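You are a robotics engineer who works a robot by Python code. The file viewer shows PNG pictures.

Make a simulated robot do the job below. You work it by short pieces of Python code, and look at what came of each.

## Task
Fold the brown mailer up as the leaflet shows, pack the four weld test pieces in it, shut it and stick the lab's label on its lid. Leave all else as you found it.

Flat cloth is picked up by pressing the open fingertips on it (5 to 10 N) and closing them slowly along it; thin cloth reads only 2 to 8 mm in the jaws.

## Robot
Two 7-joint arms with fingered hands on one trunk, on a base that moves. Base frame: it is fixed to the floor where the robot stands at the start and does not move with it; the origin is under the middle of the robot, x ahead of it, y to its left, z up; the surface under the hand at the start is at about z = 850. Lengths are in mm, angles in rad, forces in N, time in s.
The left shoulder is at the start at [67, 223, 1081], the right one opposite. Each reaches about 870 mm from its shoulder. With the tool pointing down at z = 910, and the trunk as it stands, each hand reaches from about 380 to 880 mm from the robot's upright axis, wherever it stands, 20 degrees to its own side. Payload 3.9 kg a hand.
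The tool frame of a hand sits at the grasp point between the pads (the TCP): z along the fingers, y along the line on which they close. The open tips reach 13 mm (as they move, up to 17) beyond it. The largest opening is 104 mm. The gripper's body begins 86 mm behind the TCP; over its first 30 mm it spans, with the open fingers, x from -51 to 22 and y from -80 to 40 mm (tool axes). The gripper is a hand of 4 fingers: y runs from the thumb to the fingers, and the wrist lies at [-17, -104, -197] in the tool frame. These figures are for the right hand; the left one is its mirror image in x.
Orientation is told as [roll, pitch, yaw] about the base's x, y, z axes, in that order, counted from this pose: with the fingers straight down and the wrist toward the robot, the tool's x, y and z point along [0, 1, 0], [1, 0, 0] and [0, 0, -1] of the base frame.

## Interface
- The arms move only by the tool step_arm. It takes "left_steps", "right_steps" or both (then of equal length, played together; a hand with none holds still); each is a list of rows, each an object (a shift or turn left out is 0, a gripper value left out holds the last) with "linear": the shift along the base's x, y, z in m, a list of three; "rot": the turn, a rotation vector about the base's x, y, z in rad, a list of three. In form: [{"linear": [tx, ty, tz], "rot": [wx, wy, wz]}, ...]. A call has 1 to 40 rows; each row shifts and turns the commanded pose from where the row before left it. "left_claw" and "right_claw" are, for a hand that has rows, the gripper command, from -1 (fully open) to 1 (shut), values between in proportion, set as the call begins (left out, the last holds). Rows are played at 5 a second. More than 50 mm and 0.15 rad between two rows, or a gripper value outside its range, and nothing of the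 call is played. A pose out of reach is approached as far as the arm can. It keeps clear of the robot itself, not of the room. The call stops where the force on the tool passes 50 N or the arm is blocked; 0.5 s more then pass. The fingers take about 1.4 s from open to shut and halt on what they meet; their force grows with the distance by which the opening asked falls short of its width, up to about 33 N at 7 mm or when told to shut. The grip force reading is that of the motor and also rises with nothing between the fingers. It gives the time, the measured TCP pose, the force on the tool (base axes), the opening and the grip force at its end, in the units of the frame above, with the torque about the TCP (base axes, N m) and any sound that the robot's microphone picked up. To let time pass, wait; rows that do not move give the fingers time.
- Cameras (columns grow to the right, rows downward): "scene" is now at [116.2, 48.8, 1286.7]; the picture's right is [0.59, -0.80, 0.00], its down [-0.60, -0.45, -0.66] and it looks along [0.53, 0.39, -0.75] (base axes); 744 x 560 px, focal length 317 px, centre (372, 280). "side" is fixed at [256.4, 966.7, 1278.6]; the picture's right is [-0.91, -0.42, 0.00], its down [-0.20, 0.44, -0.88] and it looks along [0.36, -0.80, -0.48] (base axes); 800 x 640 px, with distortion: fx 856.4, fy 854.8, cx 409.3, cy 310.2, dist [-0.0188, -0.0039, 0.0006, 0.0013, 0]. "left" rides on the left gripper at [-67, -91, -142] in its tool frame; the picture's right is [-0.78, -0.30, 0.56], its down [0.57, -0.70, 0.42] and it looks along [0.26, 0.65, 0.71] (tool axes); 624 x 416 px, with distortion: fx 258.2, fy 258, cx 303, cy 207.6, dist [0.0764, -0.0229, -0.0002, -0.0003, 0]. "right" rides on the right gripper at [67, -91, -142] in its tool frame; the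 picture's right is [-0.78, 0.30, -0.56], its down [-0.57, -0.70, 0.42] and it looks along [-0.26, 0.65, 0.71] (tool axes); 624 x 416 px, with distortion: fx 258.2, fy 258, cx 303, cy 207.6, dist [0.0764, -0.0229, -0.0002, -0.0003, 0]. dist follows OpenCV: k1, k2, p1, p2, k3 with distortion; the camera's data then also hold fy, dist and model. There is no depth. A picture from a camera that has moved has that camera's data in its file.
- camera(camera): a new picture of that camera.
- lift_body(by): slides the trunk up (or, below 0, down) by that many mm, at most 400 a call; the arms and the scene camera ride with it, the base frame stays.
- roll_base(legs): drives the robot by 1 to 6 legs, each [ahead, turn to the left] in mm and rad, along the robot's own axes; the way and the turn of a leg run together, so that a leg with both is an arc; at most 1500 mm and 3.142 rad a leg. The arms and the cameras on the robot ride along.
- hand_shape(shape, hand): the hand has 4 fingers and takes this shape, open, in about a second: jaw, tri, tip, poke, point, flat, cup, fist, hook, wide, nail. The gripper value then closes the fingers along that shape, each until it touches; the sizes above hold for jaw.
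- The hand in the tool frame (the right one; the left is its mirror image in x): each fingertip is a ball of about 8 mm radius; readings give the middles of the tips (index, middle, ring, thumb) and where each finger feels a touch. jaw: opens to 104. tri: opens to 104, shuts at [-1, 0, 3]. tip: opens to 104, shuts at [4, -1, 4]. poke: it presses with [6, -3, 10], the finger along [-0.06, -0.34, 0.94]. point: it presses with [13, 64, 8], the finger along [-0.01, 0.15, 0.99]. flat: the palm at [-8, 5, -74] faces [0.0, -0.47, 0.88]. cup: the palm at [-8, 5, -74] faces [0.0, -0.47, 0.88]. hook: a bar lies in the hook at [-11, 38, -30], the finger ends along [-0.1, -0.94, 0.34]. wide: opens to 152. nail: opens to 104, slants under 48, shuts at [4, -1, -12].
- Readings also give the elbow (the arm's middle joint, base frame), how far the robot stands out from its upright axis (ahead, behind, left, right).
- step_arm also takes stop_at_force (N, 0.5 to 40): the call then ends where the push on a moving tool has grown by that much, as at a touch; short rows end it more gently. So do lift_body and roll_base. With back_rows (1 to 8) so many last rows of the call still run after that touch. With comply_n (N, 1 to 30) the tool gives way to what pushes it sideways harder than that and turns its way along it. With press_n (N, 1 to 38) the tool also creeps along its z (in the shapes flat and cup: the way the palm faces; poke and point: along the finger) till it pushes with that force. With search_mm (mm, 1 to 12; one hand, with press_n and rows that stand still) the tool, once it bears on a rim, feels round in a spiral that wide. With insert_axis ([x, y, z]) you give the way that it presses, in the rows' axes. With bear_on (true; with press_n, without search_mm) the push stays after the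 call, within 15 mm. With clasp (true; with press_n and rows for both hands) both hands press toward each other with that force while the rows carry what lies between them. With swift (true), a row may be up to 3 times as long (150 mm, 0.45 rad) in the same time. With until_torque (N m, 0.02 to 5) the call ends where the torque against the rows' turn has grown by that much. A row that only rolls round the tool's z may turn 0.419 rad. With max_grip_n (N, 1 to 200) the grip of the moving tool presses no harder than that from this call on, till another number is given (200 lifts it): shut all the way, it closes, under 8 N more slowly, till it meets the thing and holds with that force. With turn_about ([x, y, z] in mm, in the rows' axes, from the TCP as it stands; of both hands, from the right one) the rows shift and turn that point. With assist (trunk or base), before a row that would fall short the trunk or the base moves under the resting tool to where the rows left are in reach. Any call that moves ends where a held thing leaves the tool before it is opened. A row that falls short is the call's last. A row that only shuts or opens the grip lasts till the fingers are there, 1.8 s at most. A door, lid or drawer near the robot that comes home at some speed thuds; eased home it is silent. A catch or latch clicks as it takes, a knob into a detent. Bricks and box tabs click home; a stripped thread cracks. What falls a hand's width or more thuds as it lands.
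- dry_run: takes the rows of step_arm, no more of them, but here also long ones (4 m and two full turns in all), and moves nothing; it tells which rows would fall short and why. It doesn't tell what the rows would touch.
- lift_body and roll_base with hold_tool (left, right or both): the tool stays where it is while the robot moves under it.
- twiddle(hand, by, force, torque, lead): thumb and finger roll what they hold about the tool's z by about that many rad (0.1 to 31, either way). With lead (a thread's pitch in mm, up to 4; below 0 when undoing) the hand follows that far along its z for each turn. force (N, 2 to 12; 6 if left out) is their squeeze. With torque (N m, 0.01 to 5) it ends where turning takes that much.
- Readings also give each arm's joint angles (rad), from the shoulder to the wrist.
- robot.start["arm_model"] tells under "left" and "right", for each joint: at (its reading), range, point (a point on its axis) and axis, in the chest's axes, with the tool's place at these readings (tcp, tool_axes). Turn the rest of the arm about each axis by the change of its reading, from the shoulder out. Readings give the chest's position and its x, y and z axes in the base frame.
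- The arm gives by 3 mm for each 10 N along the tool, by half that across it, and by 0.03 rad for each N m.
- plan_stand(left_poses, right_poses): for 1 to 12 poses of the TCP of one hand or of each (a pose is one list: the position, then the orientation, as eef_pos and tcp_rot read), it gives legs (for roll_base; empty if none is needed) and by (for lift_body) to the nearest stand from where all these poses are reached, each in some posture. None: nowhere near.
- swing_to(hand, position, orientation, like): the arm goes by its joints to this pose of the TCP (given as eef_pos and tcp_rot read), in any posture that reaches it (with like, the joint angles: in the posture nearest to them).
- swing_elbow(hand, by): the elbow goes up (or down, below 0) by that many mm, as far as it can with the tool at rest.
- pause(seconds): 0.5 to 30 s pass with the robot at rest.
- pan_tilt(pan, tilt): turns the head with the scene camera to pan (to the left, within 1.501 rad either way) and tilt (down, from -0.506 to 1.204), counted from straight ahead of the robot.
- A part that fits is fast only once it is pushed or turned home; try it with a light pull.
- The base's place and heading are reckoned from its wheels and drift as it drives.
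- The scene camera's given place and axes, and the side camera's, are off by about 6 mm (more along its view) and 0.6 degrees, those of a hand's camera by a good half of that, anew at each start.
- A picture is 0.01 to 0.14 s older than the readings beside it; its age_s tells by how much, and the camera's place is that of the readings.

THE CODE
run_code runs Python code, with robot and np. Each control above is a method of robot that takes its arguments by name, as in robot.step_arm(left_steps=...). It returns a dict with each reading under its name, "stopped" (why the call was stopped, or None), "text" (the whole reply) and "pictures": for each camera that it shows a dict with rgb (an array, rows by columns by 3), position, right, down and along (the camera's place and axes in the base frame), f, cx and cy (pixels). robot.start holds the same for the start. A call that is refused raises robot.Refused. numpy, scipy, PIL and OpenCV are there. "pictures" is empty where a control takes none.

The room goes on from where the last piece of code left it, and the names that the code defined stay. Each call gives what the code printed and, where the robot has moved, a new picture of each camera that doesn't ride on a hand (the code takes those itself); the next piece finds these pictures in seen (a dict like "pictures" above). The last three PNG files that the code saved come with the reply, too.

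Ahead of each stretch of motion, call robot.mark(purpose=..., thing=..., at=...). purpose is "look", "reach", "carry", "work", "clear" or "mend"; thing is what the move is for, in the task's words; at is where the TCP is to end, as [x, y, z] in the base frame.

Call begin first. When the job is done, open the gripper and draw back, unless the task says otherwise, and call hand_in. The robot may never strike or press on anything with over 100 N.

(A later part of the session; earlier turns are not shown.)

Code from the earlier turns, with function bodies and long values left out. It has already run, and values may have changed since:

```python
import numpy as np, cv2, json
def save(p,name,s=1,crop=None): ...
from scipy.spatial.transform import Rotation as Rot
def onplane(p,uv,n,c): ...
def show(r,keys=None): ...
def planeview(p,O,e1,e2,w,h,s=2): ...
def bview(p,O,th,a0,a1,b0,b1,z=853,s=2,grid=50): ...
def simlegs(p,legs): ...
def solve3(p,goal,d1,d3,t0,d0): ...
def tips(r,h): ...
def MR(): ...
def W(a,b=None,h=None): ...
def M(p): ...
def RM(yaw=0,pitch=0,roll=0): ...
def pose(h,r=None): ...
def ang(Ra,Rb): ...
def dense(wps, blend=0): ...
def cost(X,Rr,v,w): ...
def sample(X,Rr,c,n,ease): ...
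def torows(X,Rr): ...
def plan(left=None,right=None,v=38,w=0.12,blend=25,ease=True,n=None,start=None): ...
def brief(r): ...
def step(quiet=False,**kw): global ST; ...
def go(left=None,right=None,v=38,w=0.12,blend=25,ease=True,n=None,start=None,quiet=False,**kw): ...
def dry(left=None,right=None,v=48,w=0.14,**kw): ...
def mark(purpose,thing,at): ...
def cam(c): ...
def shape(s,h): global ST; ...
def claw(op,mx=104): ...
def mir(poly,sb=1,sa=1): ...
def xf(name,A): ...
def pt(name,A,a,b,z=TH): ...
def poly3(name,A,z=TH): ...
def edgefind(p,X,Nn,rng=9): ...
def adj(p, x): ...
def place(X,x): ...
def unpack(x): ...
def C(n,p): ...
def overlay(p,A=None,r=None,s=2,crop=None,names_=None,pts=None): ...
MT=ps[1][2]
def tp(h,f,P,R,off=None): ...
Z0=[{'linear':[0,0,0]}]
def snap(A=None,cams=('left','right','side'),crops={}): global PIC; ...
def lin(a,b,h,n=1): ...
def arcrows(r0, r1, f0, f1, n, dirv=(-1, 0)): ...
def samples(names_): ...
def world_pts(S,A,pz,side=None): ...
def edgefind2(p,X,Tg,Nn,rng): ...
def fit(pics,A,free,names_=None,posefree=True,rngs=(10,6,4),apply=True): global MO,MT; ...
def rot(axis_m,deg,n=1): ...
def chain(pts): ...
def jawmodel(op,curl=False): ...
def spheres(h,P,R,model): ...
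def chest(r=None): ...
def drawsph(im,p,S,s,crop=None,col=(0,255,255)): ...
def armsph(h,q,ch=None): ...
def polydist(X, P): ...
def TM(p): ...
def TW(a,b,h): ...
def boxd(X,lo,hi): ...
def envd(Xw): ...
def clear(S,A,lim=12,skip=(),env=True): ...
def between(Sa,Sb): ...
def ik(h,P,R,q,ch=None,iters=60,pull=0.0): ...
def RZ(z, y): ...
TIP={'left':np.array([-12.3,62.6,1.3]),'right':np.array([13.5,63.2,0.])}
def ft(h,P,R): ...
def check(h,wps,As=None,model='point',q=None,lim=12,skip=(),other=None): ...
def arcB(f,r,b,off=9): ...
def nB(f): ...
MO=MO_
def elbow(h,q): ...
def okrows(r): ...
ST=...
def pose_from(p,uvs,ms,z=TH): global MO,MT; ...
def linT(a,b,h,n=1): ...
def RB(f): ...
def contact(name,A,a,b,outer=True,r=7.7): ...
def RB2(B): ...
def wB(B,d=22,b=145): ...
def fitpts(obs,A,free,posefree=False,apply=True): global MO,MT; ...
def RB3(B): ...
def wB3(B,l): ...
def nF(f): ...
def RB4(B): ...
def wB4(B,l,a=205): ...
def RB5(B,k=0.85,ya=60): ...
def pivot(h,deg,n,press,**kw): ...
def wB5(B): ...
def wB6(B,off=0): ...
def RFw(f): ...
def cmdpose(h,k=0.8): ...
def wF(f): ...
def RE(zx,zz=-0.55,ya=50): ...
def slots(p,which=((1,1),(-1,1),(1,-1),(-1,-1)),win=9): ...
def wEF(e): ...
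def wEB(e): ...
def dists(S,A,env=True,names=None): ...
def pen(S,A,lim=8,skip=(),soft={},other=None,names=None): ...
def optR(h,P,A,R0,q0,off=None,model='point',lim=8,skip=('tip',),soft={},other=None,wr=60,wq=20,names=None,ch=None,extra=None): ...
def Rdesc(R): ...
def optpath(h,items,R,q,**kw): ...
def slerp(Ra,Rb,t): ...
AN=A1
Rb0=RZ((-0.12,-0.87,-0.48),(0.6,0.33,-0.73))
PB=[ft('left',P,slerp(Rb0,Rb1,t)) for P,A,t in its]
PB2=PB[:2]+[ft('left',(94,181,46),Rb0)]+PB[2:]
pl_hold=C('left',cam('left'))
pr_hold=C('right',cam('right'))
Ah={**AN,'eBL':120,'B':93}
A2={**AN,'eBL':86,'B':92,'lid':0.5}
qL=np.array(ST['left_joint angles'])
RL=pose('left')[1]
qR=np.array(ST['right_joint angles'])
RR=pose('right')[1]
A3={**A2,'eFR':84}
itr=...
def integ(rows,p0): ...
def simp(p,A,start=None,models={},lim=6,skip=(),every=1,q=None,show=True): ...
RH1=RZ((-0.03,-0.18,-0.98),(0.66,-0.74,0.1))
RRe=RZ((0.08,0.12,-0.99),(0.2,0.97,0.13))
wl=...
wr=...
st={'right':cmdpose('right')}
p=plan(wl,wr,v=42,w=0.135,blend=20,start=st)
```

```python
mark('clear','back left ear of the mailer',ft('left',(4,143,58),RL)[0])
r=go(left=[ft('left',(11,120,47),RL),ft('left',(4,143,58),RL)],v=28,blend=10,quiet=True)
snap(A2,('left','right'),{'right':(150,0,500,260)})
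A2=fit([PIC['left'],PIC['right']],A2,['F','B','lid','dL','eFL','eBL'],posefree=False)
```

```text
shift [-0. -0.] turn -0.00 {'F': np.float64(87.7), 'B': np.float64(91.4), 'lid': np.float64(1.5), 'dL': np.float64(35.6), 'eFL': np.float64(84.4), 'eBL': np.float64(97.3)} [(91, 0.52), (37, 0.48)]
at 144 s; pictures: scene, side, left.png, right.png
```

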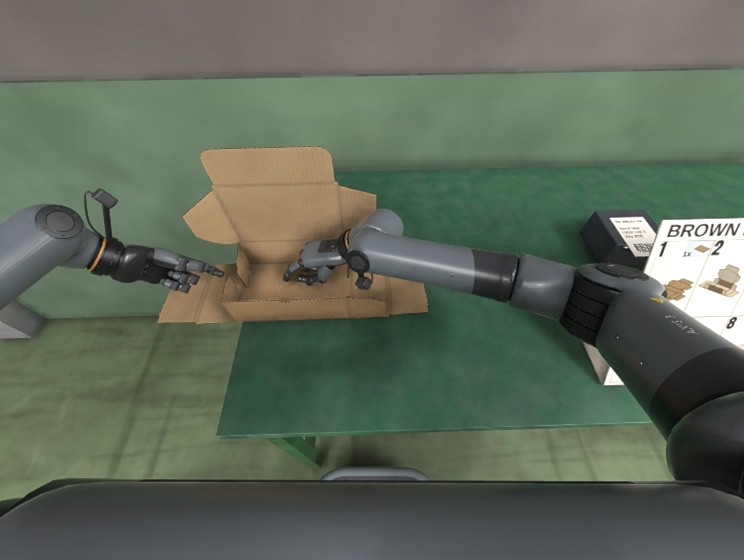

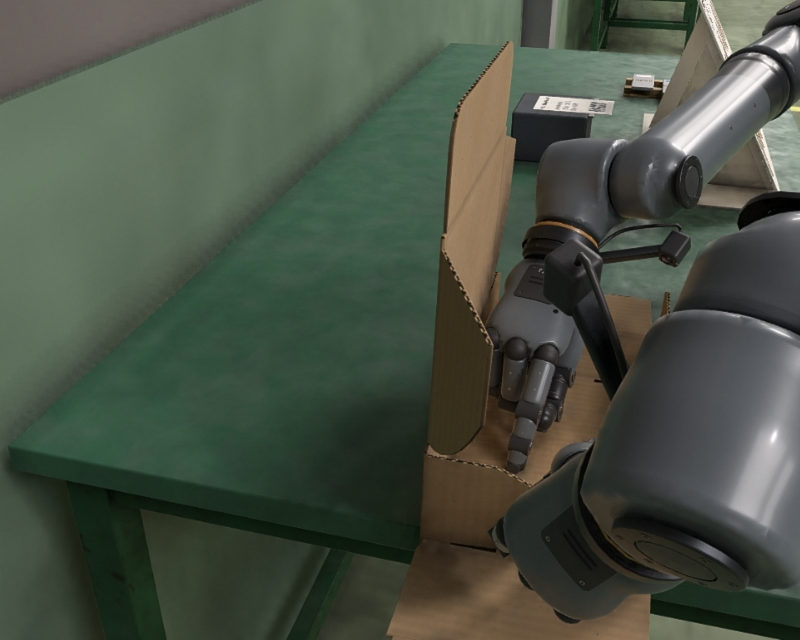

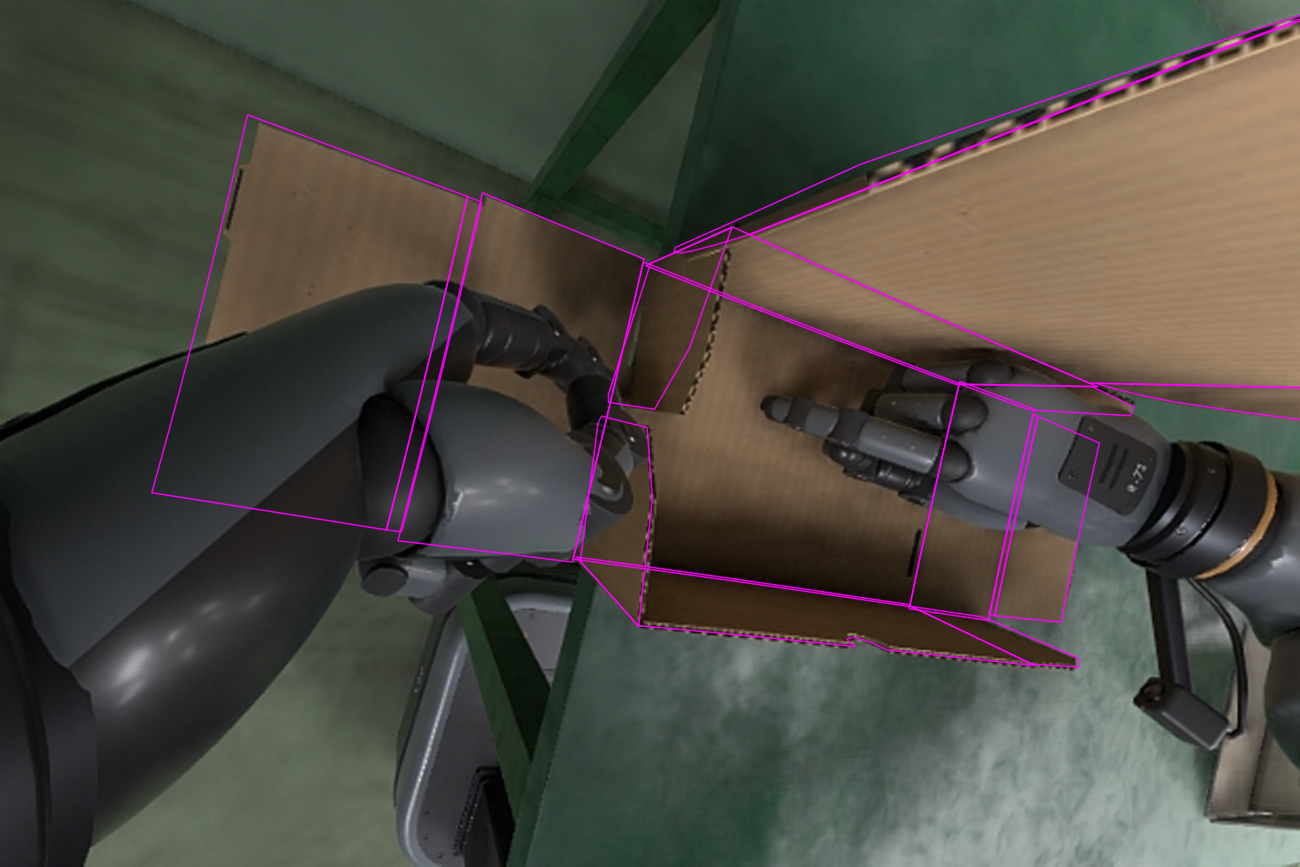

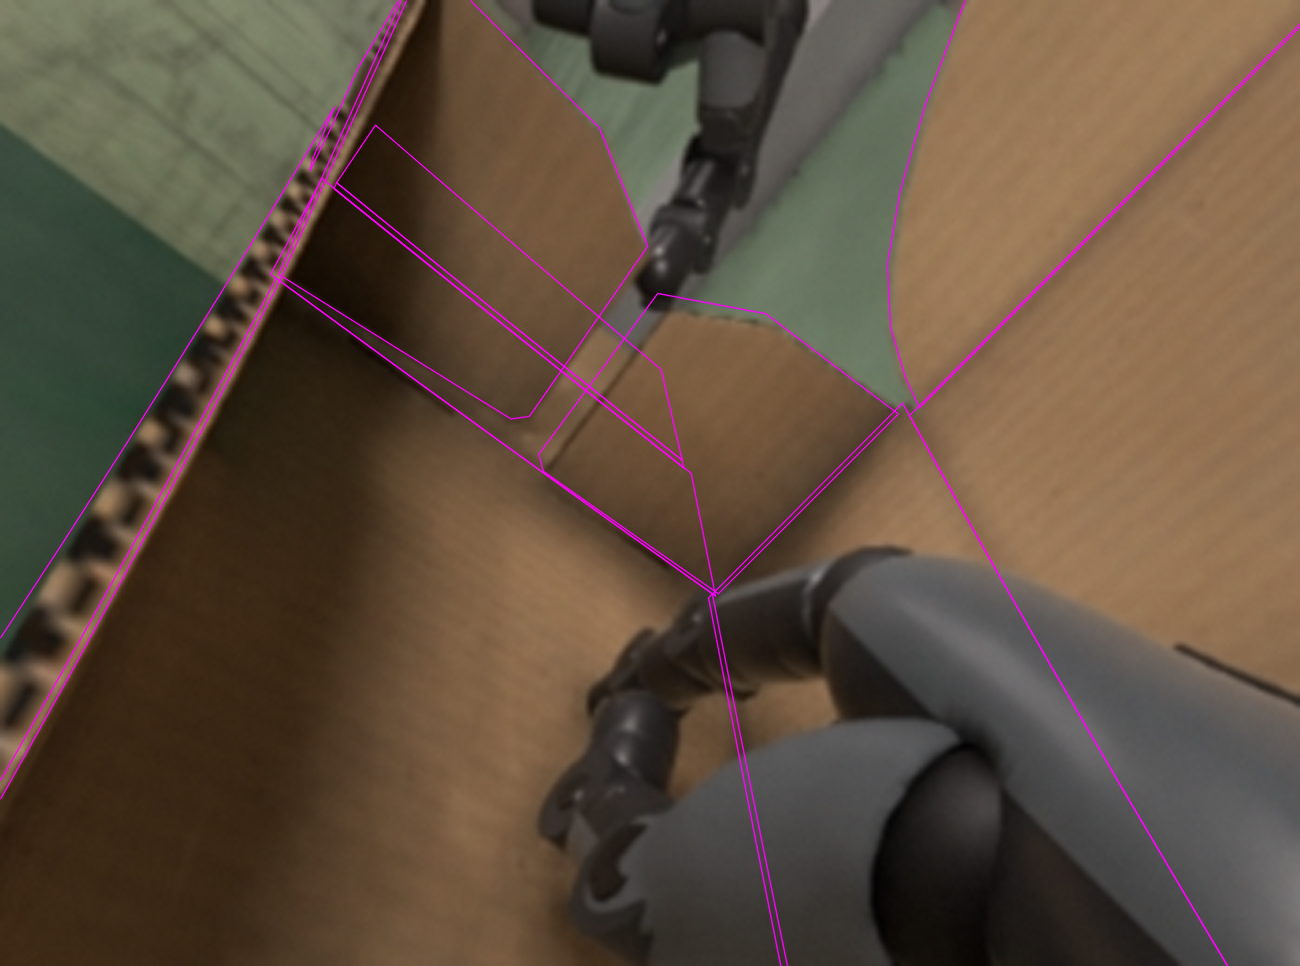

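```python
AN=A2
wl=[ft('left',(-8,142,98),slerp(RL,RH1,0.3)),ft('left',(0,70,108),slerp(RL,RH1,0.75)),ft('left',(5,0,60),RH1),ft('left',(5,-2,15),RH1)]
st={'right':cmdpose('right')}
p=plan(wl,wr,v=42,w=0.135,blend=20,start=st)
simp(p,AN,st,every=2)
mark('reach','front right ear of the mailer (left finger to hold its base)',wr[-1][0])
r=step(quiet=True,**p)
print(okrows(r))
mark('work','hold the mailer base down',wl[-1][0])
r=step(left_steps=Z0*3,press_n=14,bear_on=True,insert_axis=[0,0,-1])
snap(AN,('left','right'))
```

```text
0  l[4, 146, 61] [] r[24, 24, 6] [('tip', 'base', -5), ('tip', 'table', -3), ('index', 'base', 4), ('index', 'table', 6)] 
2  l[-1, 144, 80] [] r[20, 13, 49] [] 
4  l[-7, 138, 98] [] r[11, -20, 84] [] 
6  l[-1, 115, 103] [] r[-5, -58, 106] [] 
8  l[1, 92, 106] [] r[-29, -100, 108] [] 
10  l[1, 66, 105] [] r[-53, -143, 111] [] 
12  l[4, 25, 79] [] r[-87, -174, 101] [] 
14  l[5, -1, 33] [] r[-99, -180, 61] [] 
15  l[5, -2, 15] [] r[-99, -180, 50] [] 
{'left': [0.02, 1.06, -0.36, 2.04, 1.32, -0.83, -0.31], 'right': [0.66, 1.25, -1.12, 2.29, 1.3, -0.6, -0.35]}
True
stopped: None | t 149.7 | chest z 1238.0
left M [-27.8  51.   -1.9] ypr [-48.   -7.8  -8.3] F [-3.3  3.  10.9] T [-0.55, -0.42, -0.11] op 0.0 g 0.0 point
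    tips [[4.8, -4.2, 9.7], [-23.2, 74.3, 50.6], [-11.0, 88.8, 53.2], [-20.9, 22.7, 30.2]] q [0.0, 1.04, -0.37, 2.03, 1.31, -0.8, -0.34]
right M [-101.4 -247.    43.2] ypr [78.3 -5.2 -3.2] F [-0.  -1.2  0. ] T [-0.02, -0.01, 0.01] op 95.9 g 0.0 point
    tips [[-101.0, -183.1, 48.5], [-96.2, -260.2, 98.9], [-78.9, -267.1, 104.5], [-114.3, -215.9, 71.2]] q [0.64, 1.24, -1.09, 2.3, 1.25, -0.65, -0.31]
  * left_mean force [-1.39, 1.1, 5.25]
  * left_still pressing with 14
  * left_touch [[-11.7, 64.8, 3.8], None, None, None]
  * right_mean force [-0.22, 0.16, 0.0]
  * left joints allow a turn about the tool's z of [3.142, -2.269]
at 150 s; pictures: scene, side, left.png, right.png
```

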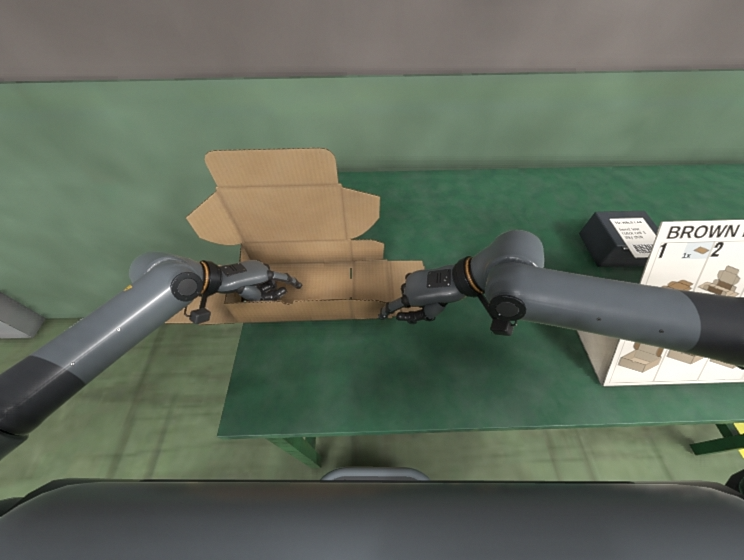

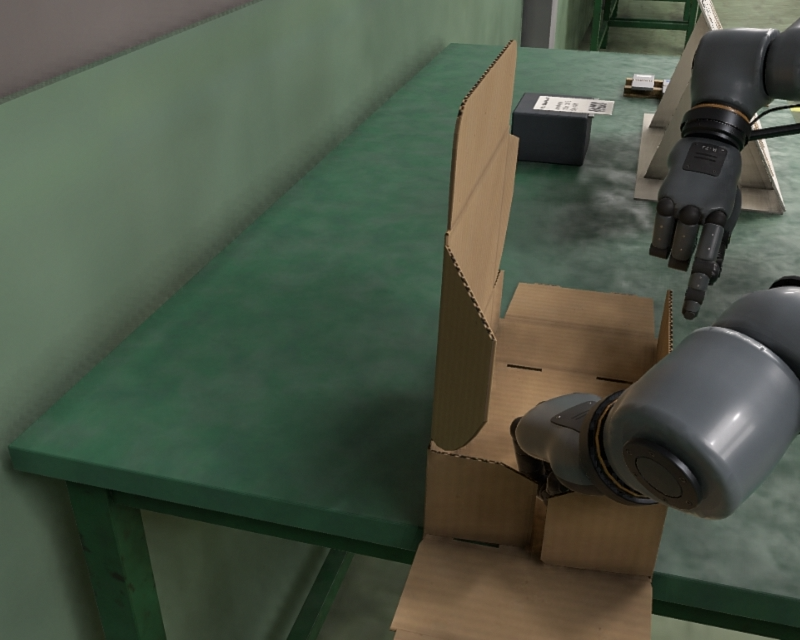

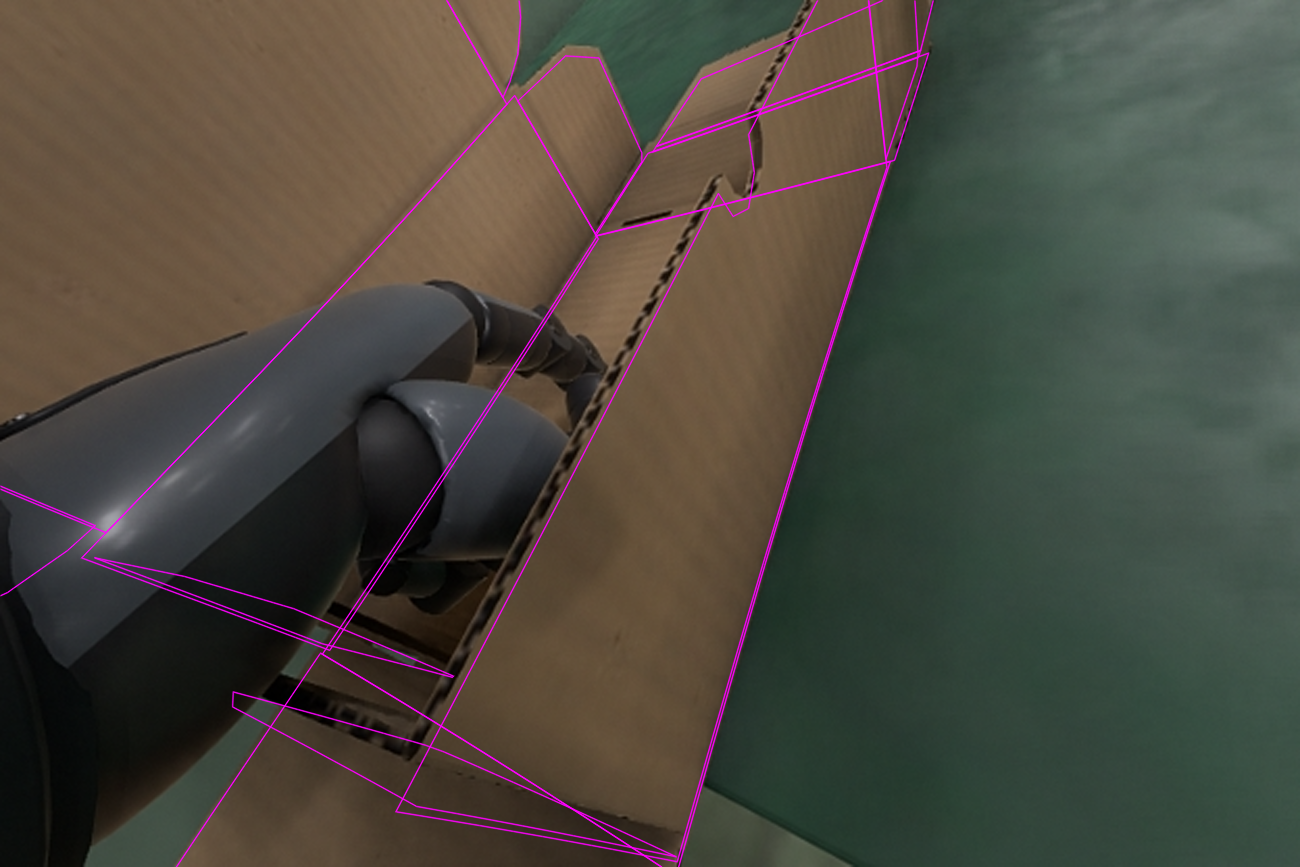

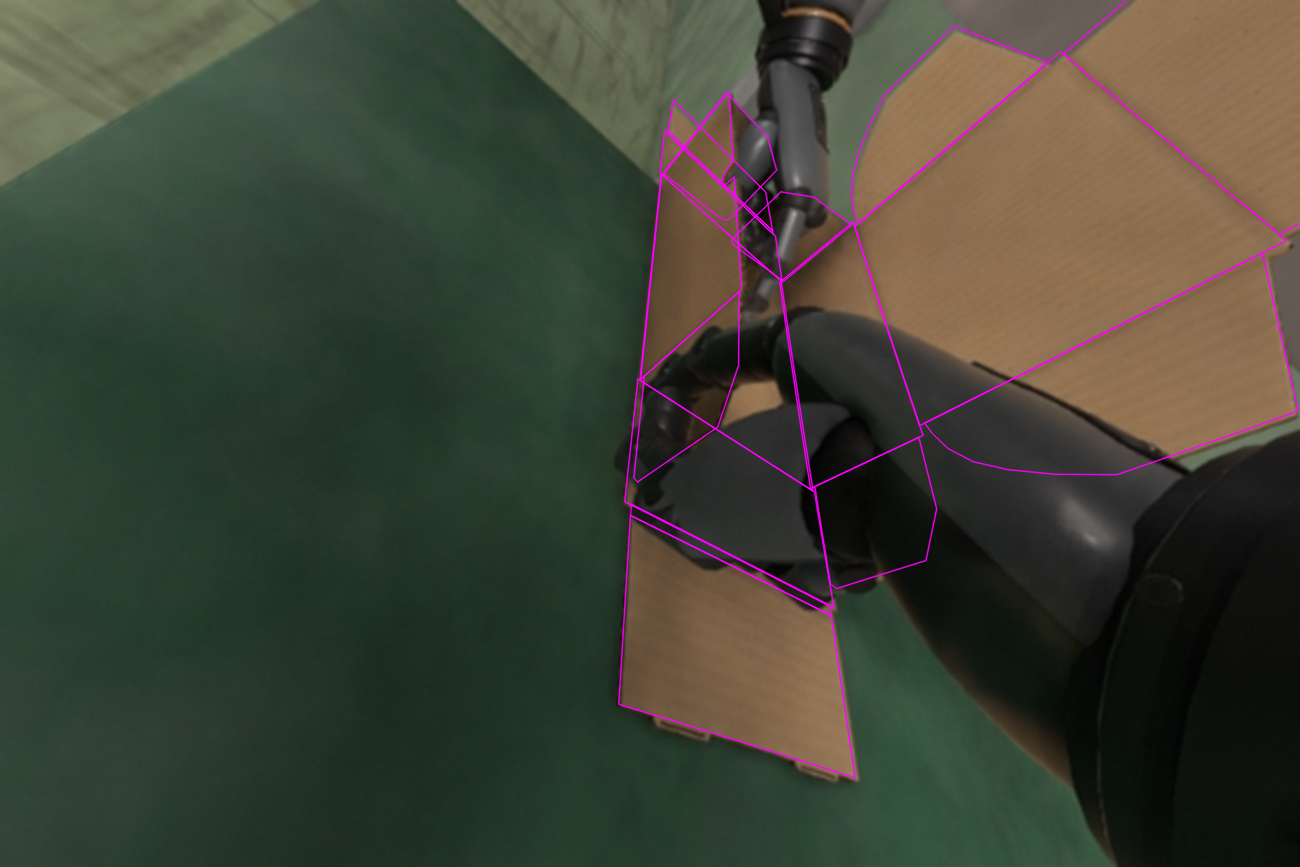

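```python
ps=C('side',cam('side'));MO0,MT0=MO.copy(),MT
uvs,ms=slots(ps,((1,1),(1,-1),(-1,-1)))
pose_from(ps,uvs,ms);print((MO-MO0)@MR(),np.degrees(MT-MT0))
AN=fit([PIC['left'],PIC['right'],ps],AN,['F','B','lid','dL','eFL','eBL'],posefree=False)
save(overlay(ps,AN,ST,s=2.4,crop=(330,230,800,640)),'side.png')
save(PIC['right'],'r.png',6,(290,320,440,400))
print(ST['left_ft_force'])
```

```text
(1, 1) [0.61, -1.5, -4.5] (1, -1) [0.68, -1.5, -4.5] (-1, -1) [0.72, -2.0, -4.0] 
[-1.6 -4.3  0. ] -0.09445833566493464
shift [0. 0.] turn -0.00 {'F': np.float64(91.4), 'B': np.float64(91.3), 'lid': np.float64(1.9), 'dL': np.float64(29.8), 'eFL': np.float64(84.6), 'eBL': np.float64(97.0)} [(41, 0.69), (96, 0.73), (123, 0.42)]
[-3.8, 2.4, 10.9]
at 150 s; pictures: side.png, r.png
```

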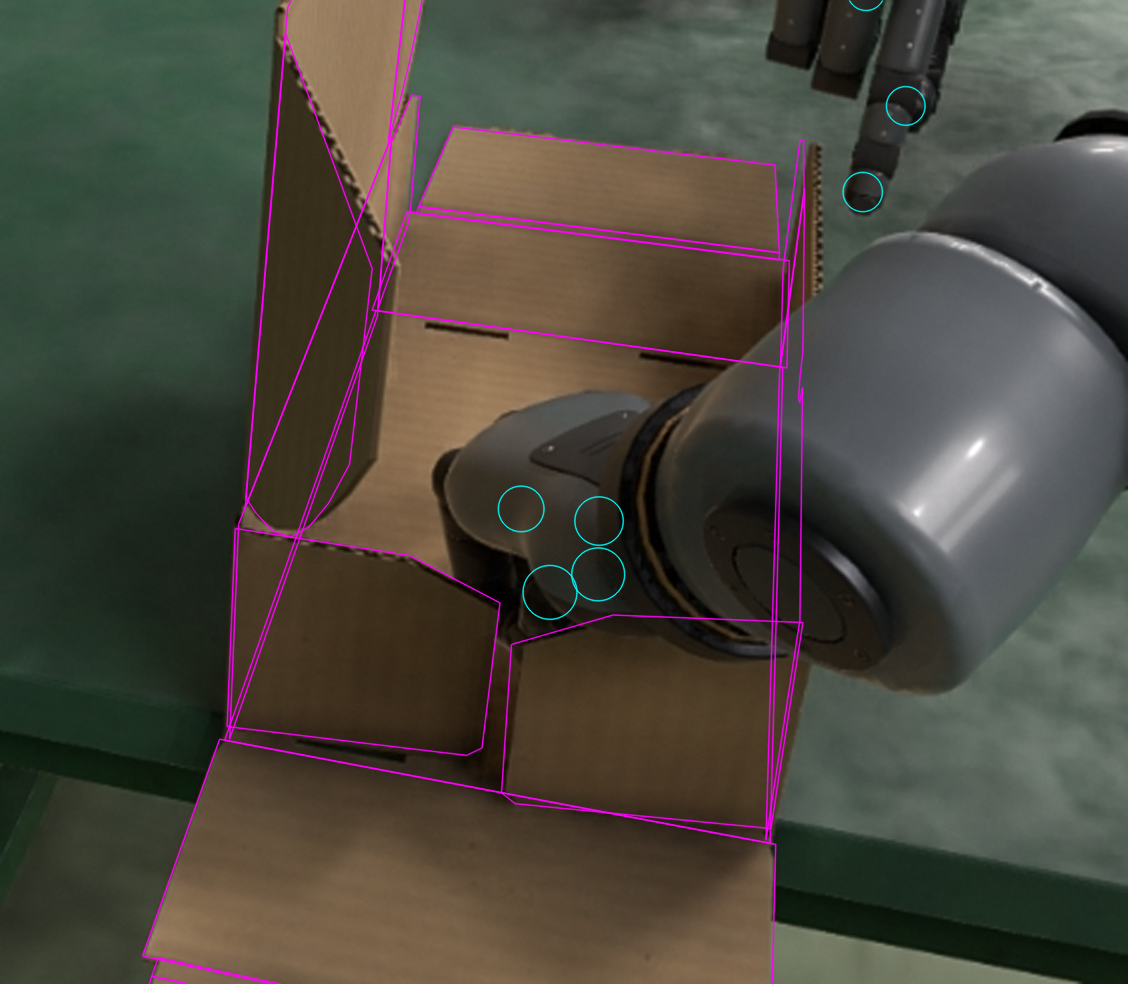

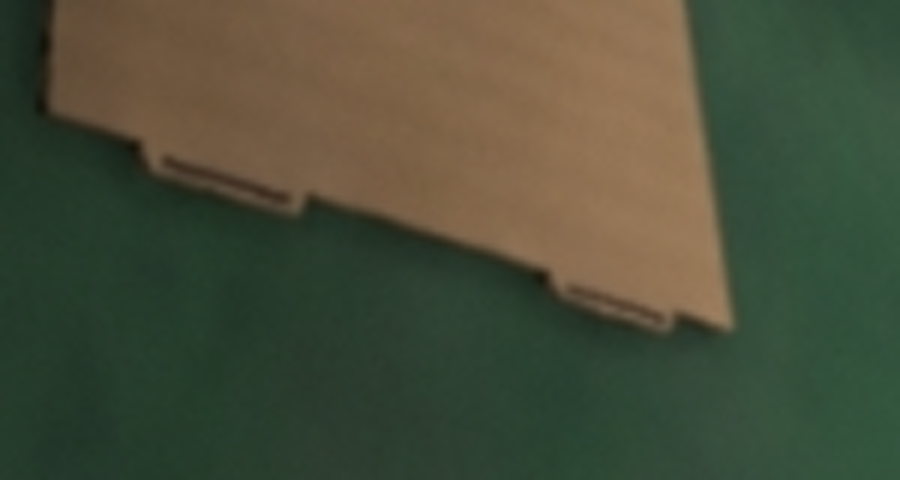

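```python
AN.update(F=87.7,dL=36.)
RRe=pose('right')[1];RRb=RZ((0.0,0.05,-1),(0.36,0.93,0.03));RRc=RZ((0.05,0.14,-0.99),(0.25,0.96,0.15))
itf=[(contact('eFR',{**AN,'eFR':e},-124,-178),{**AN,'eFR':e}) for e in (0,25,50,75,100,129)]
PF=[ft('right',P,RRe) for P,A in itf]
othL={**spheres('left',*pose('left'),'point'),**armsph('left',ST['left_joint angles'])}
q1=check('right',PF,[A for P,A in itf],lim=7,other=othL,skip=('tip',))
A3={**AN,'eFR':84}
its=[((-8,-122,49),A3,RRe),((15,-165,48),A3,RRe),((60,-210,46),A3,RRb),((98,-209,46),A3,RRb),((95,-181,46),A3,RRb)]
for e,t in ((0,0),(25,0),(50,.1),(75,.4),(98,.7),(123,1)):
    A={**A3,'eBR':e};its.append((contact('eBR',A,122,-179),A,slerp(RRb,RRc,t)))
PB=[ft('right',P,R_) for P,A,R_ in its]
check('right',PB,[A for P,A,t in its],lim=7,q=q1,other=othL,skip=('tip',))
print(robot.dry_run(**plan(right=PF+PB,v=30,w=0.1,blend=10))['text'][:60])
```

```text
0 ikerr 1 [0.67, 1.21, -1.09, 2.26, 1.29, -0.67, -0.34] [('index', 'eFR', -1)] (189, 'tip', 'index')
1 ikerr 0 [0.72, 1.16, -1.09, 2.17, 1.36, -0.69, -0.4] [('index', 'eFR', 1)] (177, 'tip', 'tip')
2 ikerr 0 [0.77, 1.08, -1.1, 2.08, 1.38, -0.72, -0.41] [('index', 'eFR', 1)] (159, 'tip', 'index')
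3 ikerr 0 [0.81, 1.0, -1.11, 2.02, 1.36, -0.74, -0.38] [('index', 'eFR', 2)] (136, 'tip', 'index')
4 ikerr 0 [0.84, 0.93, -1.13, 1.98, 1.3, -0.75, -0.32] [('index', 'eFR', 2)] (110, 'tip', 'index')
5 ikerr 0 [0.85, 0.86, -1.16, 1.99, 1.21, -0.76, -0.23] [('index', 'eFR', 1)] (85, 'tip', 'index')
0 ikerr 0 [0.85, 0.92, -1.13, 1.94, 1.35, -0.75, -0.37] [('index', 'eFR', -9)] (114, 'tip', 'index')
1 ikerr 0 [0.86, 0.98, -1.09, 1.87, 1.52, -0.76, -0.55] [] (155, 'tip', 'index')
2 ikerr 0 [0.88, 0.99, -1.07, 1.74, 1.58, -0.8, -0.5] [] (205, 'tip', 'tip')
3 ikerr 0 [0.94, 0.89, -1.06, 1.55, 1.64, -0.85, -0.59] [] (216, 'tip', 'tip')
4 ikerr 0 [0.96, 0.85, -1.09, 1.57, 1.59, -0.83, -0.52] [] (190, 'tip', 'tip')
5 ikerr 1 [0.95, 0.87, -1.1, 1.63, 1.57, -0.82, -0.48] [('index', 'eBR', -2)] (184, 'tip', 'tip')
6 ikerr 0 [0.91, 0.93, -1.11, 1.75, 1.51, -0.78, -0.4] [('index', 'eBR', 0)] (173, 'tip', 'tip')
7 ikerr 0 [0.89, 0.96, -1.13, 1.84, 1.44, -0.75, -0.33] [('index', 'eBR', 1)] (156, 'tip', 'index')
8 ikerr 0 [0.87, 0.94, -1.14, 1.88, 1.4, -0.72, -0.31] [('index', 'eBR', 2)] (133, 'tip', 'index')
9 ikerr 0 [0.88, 0.89, -1.16, 1.87, 1.38, -0.7, -0.32] [('index', 'eBR', 2)] (109, 'tip', 'tip')
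10 ikerr 0 [0.9, 0.82, -1.16, 1.81, 1.39, -0.68, -0.36] [('thumb', 'eFR', 1), ('index', 'eBR', 2)] (85, 'tip', 'index')
every row is in reach
right fingertips at the last pose, as
at 150 s; pictures: scene, side
```

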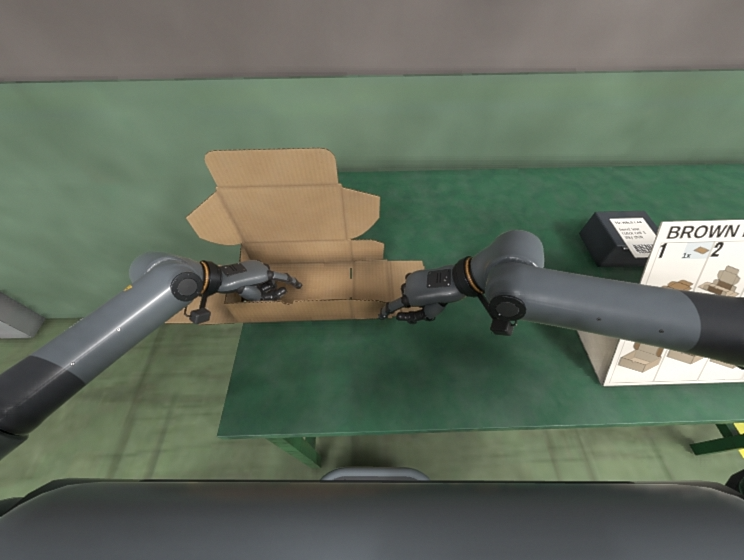

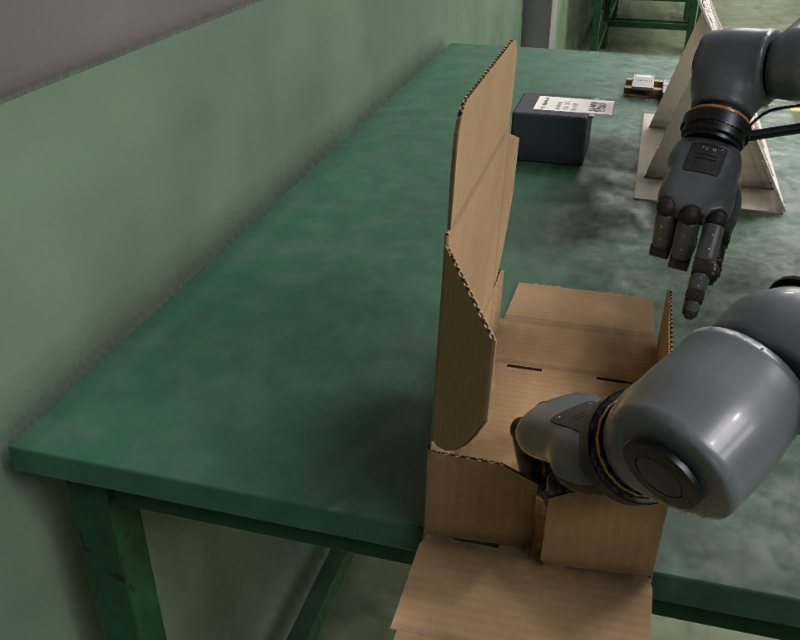

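```python
mark('work','front right ear of the mailer',PF[-1][0])
r=go(right=PF,v=24,w=0.08,blend=10,quiet=True)
r=step(right_steps=Z0*3,quiet=True);print(r['right_mean force'])
mark('reach','back right ear of the mailer',PB[1][0])
r=go(right=PB[:2],v=35,blend=10)
snap(A3,('left','side'),{'side':(430,230,750,480),'left':(200,0,500,200)})
```

```text
[0.82, -0.46, 0.35]
stopped: None | t 154.8 | chest z 1233.9
left M [-24.1  52.6  -2.5] ypr [-47.8  -8.7  -8.3] F [ 1.1 -1.1 14.9] T [-0.71, -0.63, -0.03] op 0.0 g 0.0 point
    tips [[8.4, -2.2, 8.2], [-20.1, 76.5, 49.8], [-8.0, 91.0, 52.3], [-17.5, 24.7, 30.0]] q [0.0, 1.03, -0.36, 2.02, 1.32, -0.79, -0.35]
right M [  16.3 -228.7   42.8] ypr [78.8 -5.1 -3.5] F [-0.2 -0.6  0.4] T [0.01, -0.01, -0.01] op 0.1 g 0.0 point
    tips [[15.0, -164.5, 47.7], [21.3, -241.7, 98.6], [38.6, -248.4, 104.3], [3.0, -197.7, 70.6]] q [0.85, 0.98, -1.08, 1.87, 1.51, -0.78, -0.55]
  * left_still pressing with 14
  * left_touch [[-11.0, 63.5, 4.4], None, None, None]
  * right joints allow a turn about the tool's z of [2.443, -2.793]
at 155 s; pictures: scene, side, left.png, side.png
```

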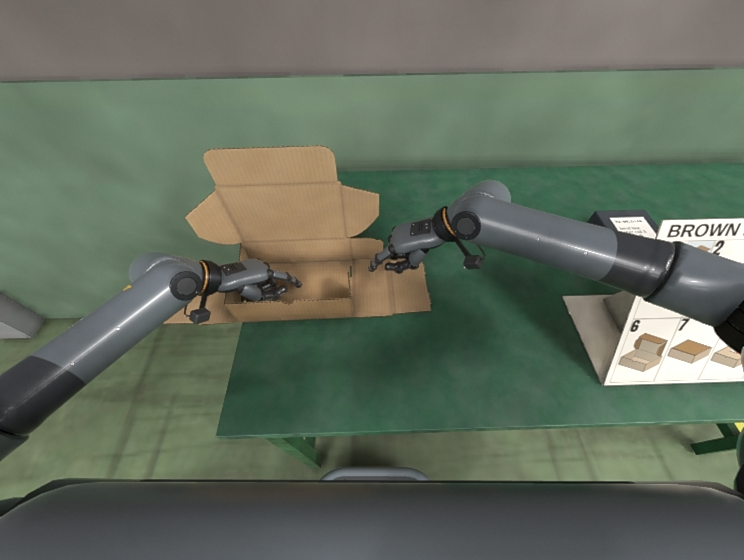

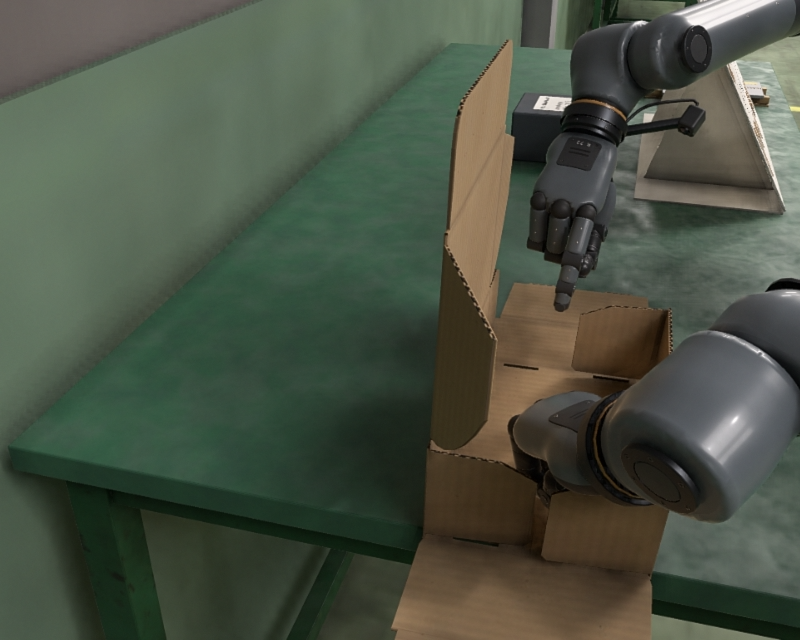

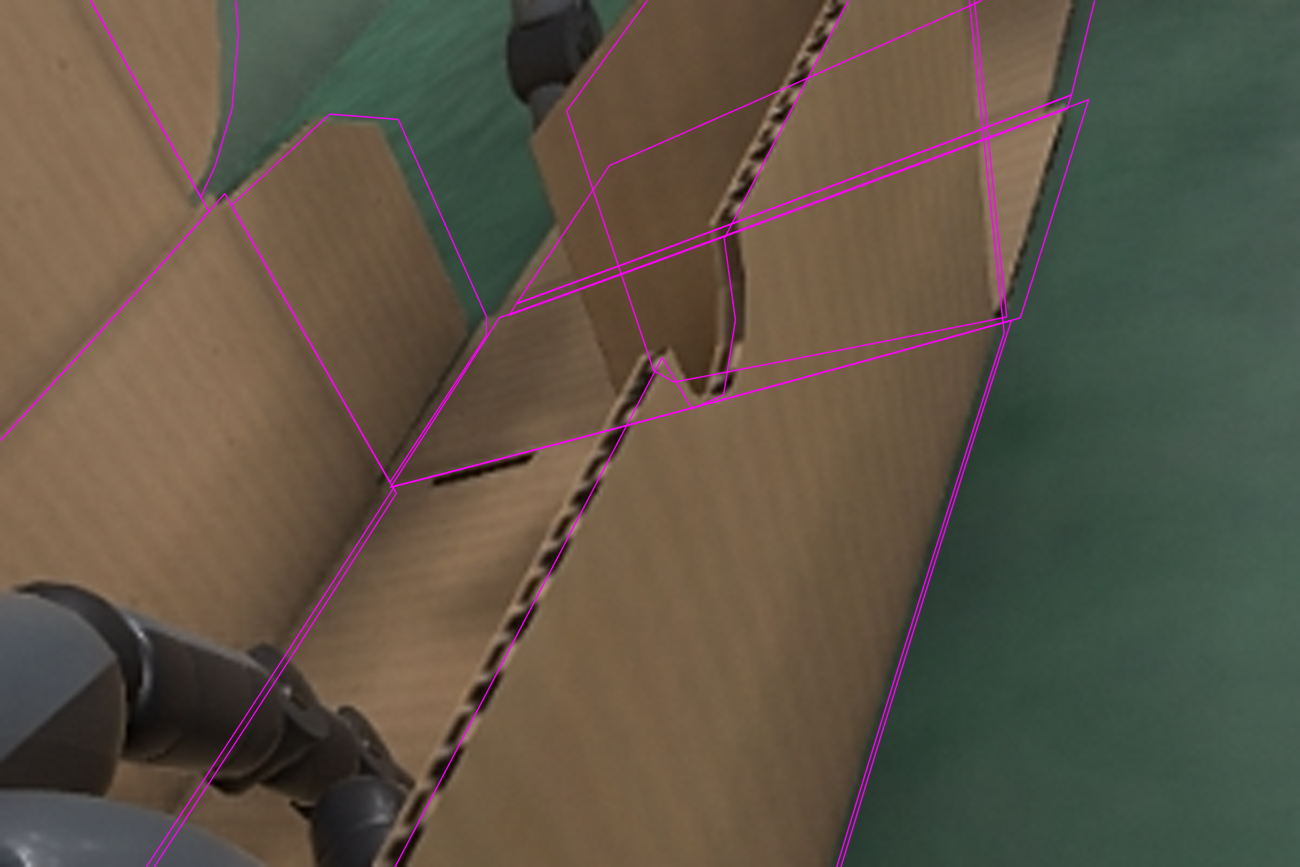

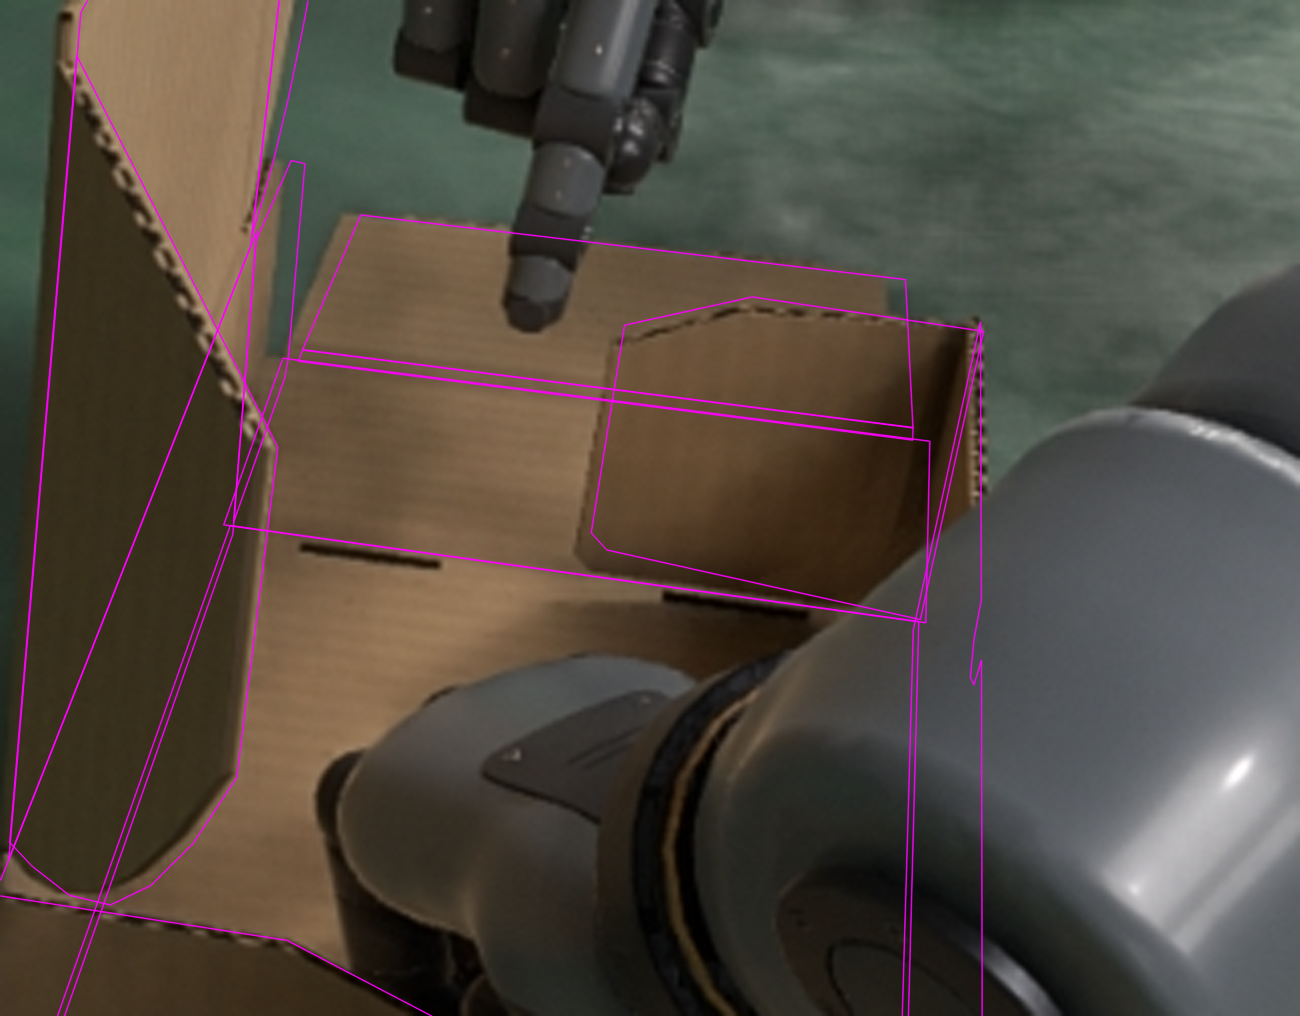

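```python
def refit(ps,which):
    MO0,MT0=MO.copy(),MT
    uvs,ms=slots(ps,which)
    if len(uvs)>=2: pose_from(ps,uvs,ms)
    print('moved',((MO-MO0)@MR()).round(1),'turn %.2f'%np.degrees(MT-MT0),'TAB',TM(MO).round(1))
refit(PIC['side'],((1,1),(1,-1),(-1,-1)))
A3=fit([PIC['left'],PIC['side']],{**AN,'eFR':88},['eFR'],posefree=False);AN=A3
its=[((60,-210,46),A3,RRb),((98,-209,46),A3,RRb),((95,-181,46),A3,RRb)]
for e,t in ((0,0),(25,0),(50,.1),(75,.4),(98,.7),(121,1)):
    A={**A3,'eBR':e};its.append((contact('eBR',A,122,-179),A,slerp(RRb,RRc,t)))
PB=[ft('right',P,R_) for P,A,R_ in its]
mark('work','back right ear of the mailer',PB[-1][0])
r=go(right=PB,v=26,w=0.1,blend=10,quiet=True)
r=step(right_steps=Z0*2,quiet=True);print(r['right_mean force'])
mark('clear','back right ear of the mailer',ft('right',(5,-150,50),RRc)[0])
r=go(right=[ft('right',(11,-122,47),RRc),ft('right',(5,-150,50),RRc)],v=30,blend=10)
A3={**AN,'eBR':92}
snap(A3,('left','side'),{'side':(430,230,750,480),'left':(200,0,500,200)})
```

```text
(1, 1) [0.58, 0.0, -0.5] (1, -1) [0.67, 3.0, -1.0] (-1, -1) [0.78, 3.5, -1.0] 
moved [ 1.7 -1.   0. ] turn 0.74 TAB [-46.6 156.1   0. ]
shift [0. 0.] turn -0.00 {'eFR': np.float64(94.7)} [(78, 1.04), (134, 0.52)]
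[-0.33, -0.77, -0.48]
stopped: None | t 159.3 | chest z 1236.4
left M [-25.2  53.7  -2.3] ypr [-48.3  -8.5  -8.3] F [ 1.1 -1.6 13.9] T [-0.64, -0.59, -0.03] op 95.9 g 0.2 point
    tips [[6.2, -0.1, 8.1], [-21.0, 77.5, 50.0], [-8.7, 92.0, 52.6], [-18.8, 25.7, 30.1]] q [0.0, 1.03, -0.37, 2.02, 1.32, -0.79, -0.35]
right M [  -0.  -212.5   41.1] ypr [74.5 -8.2 -0.8] F [ 1.3  0.3 -0.3] T [0.02, 0.01, 0.03] op 95.9 g 0.0 point
    tips [[3.7, -148.3, 50.4], [5.8, -229.4, 95.7], [22.7, -237.6, 100.5], [-10.3, -182.5, 71.2]] q [0.81, 0.98, -1.08, 1.92, 1.48, -0.71, -0.46]
  * left_still pressing with 14
  * left_touch [[-11.0, 65.6, 5.0], None, None, None]
  * right joints allow a turn about the tool's z of [2.443, -2.967]
at 159 s; pictures: scene, side, left.png, side.png
```

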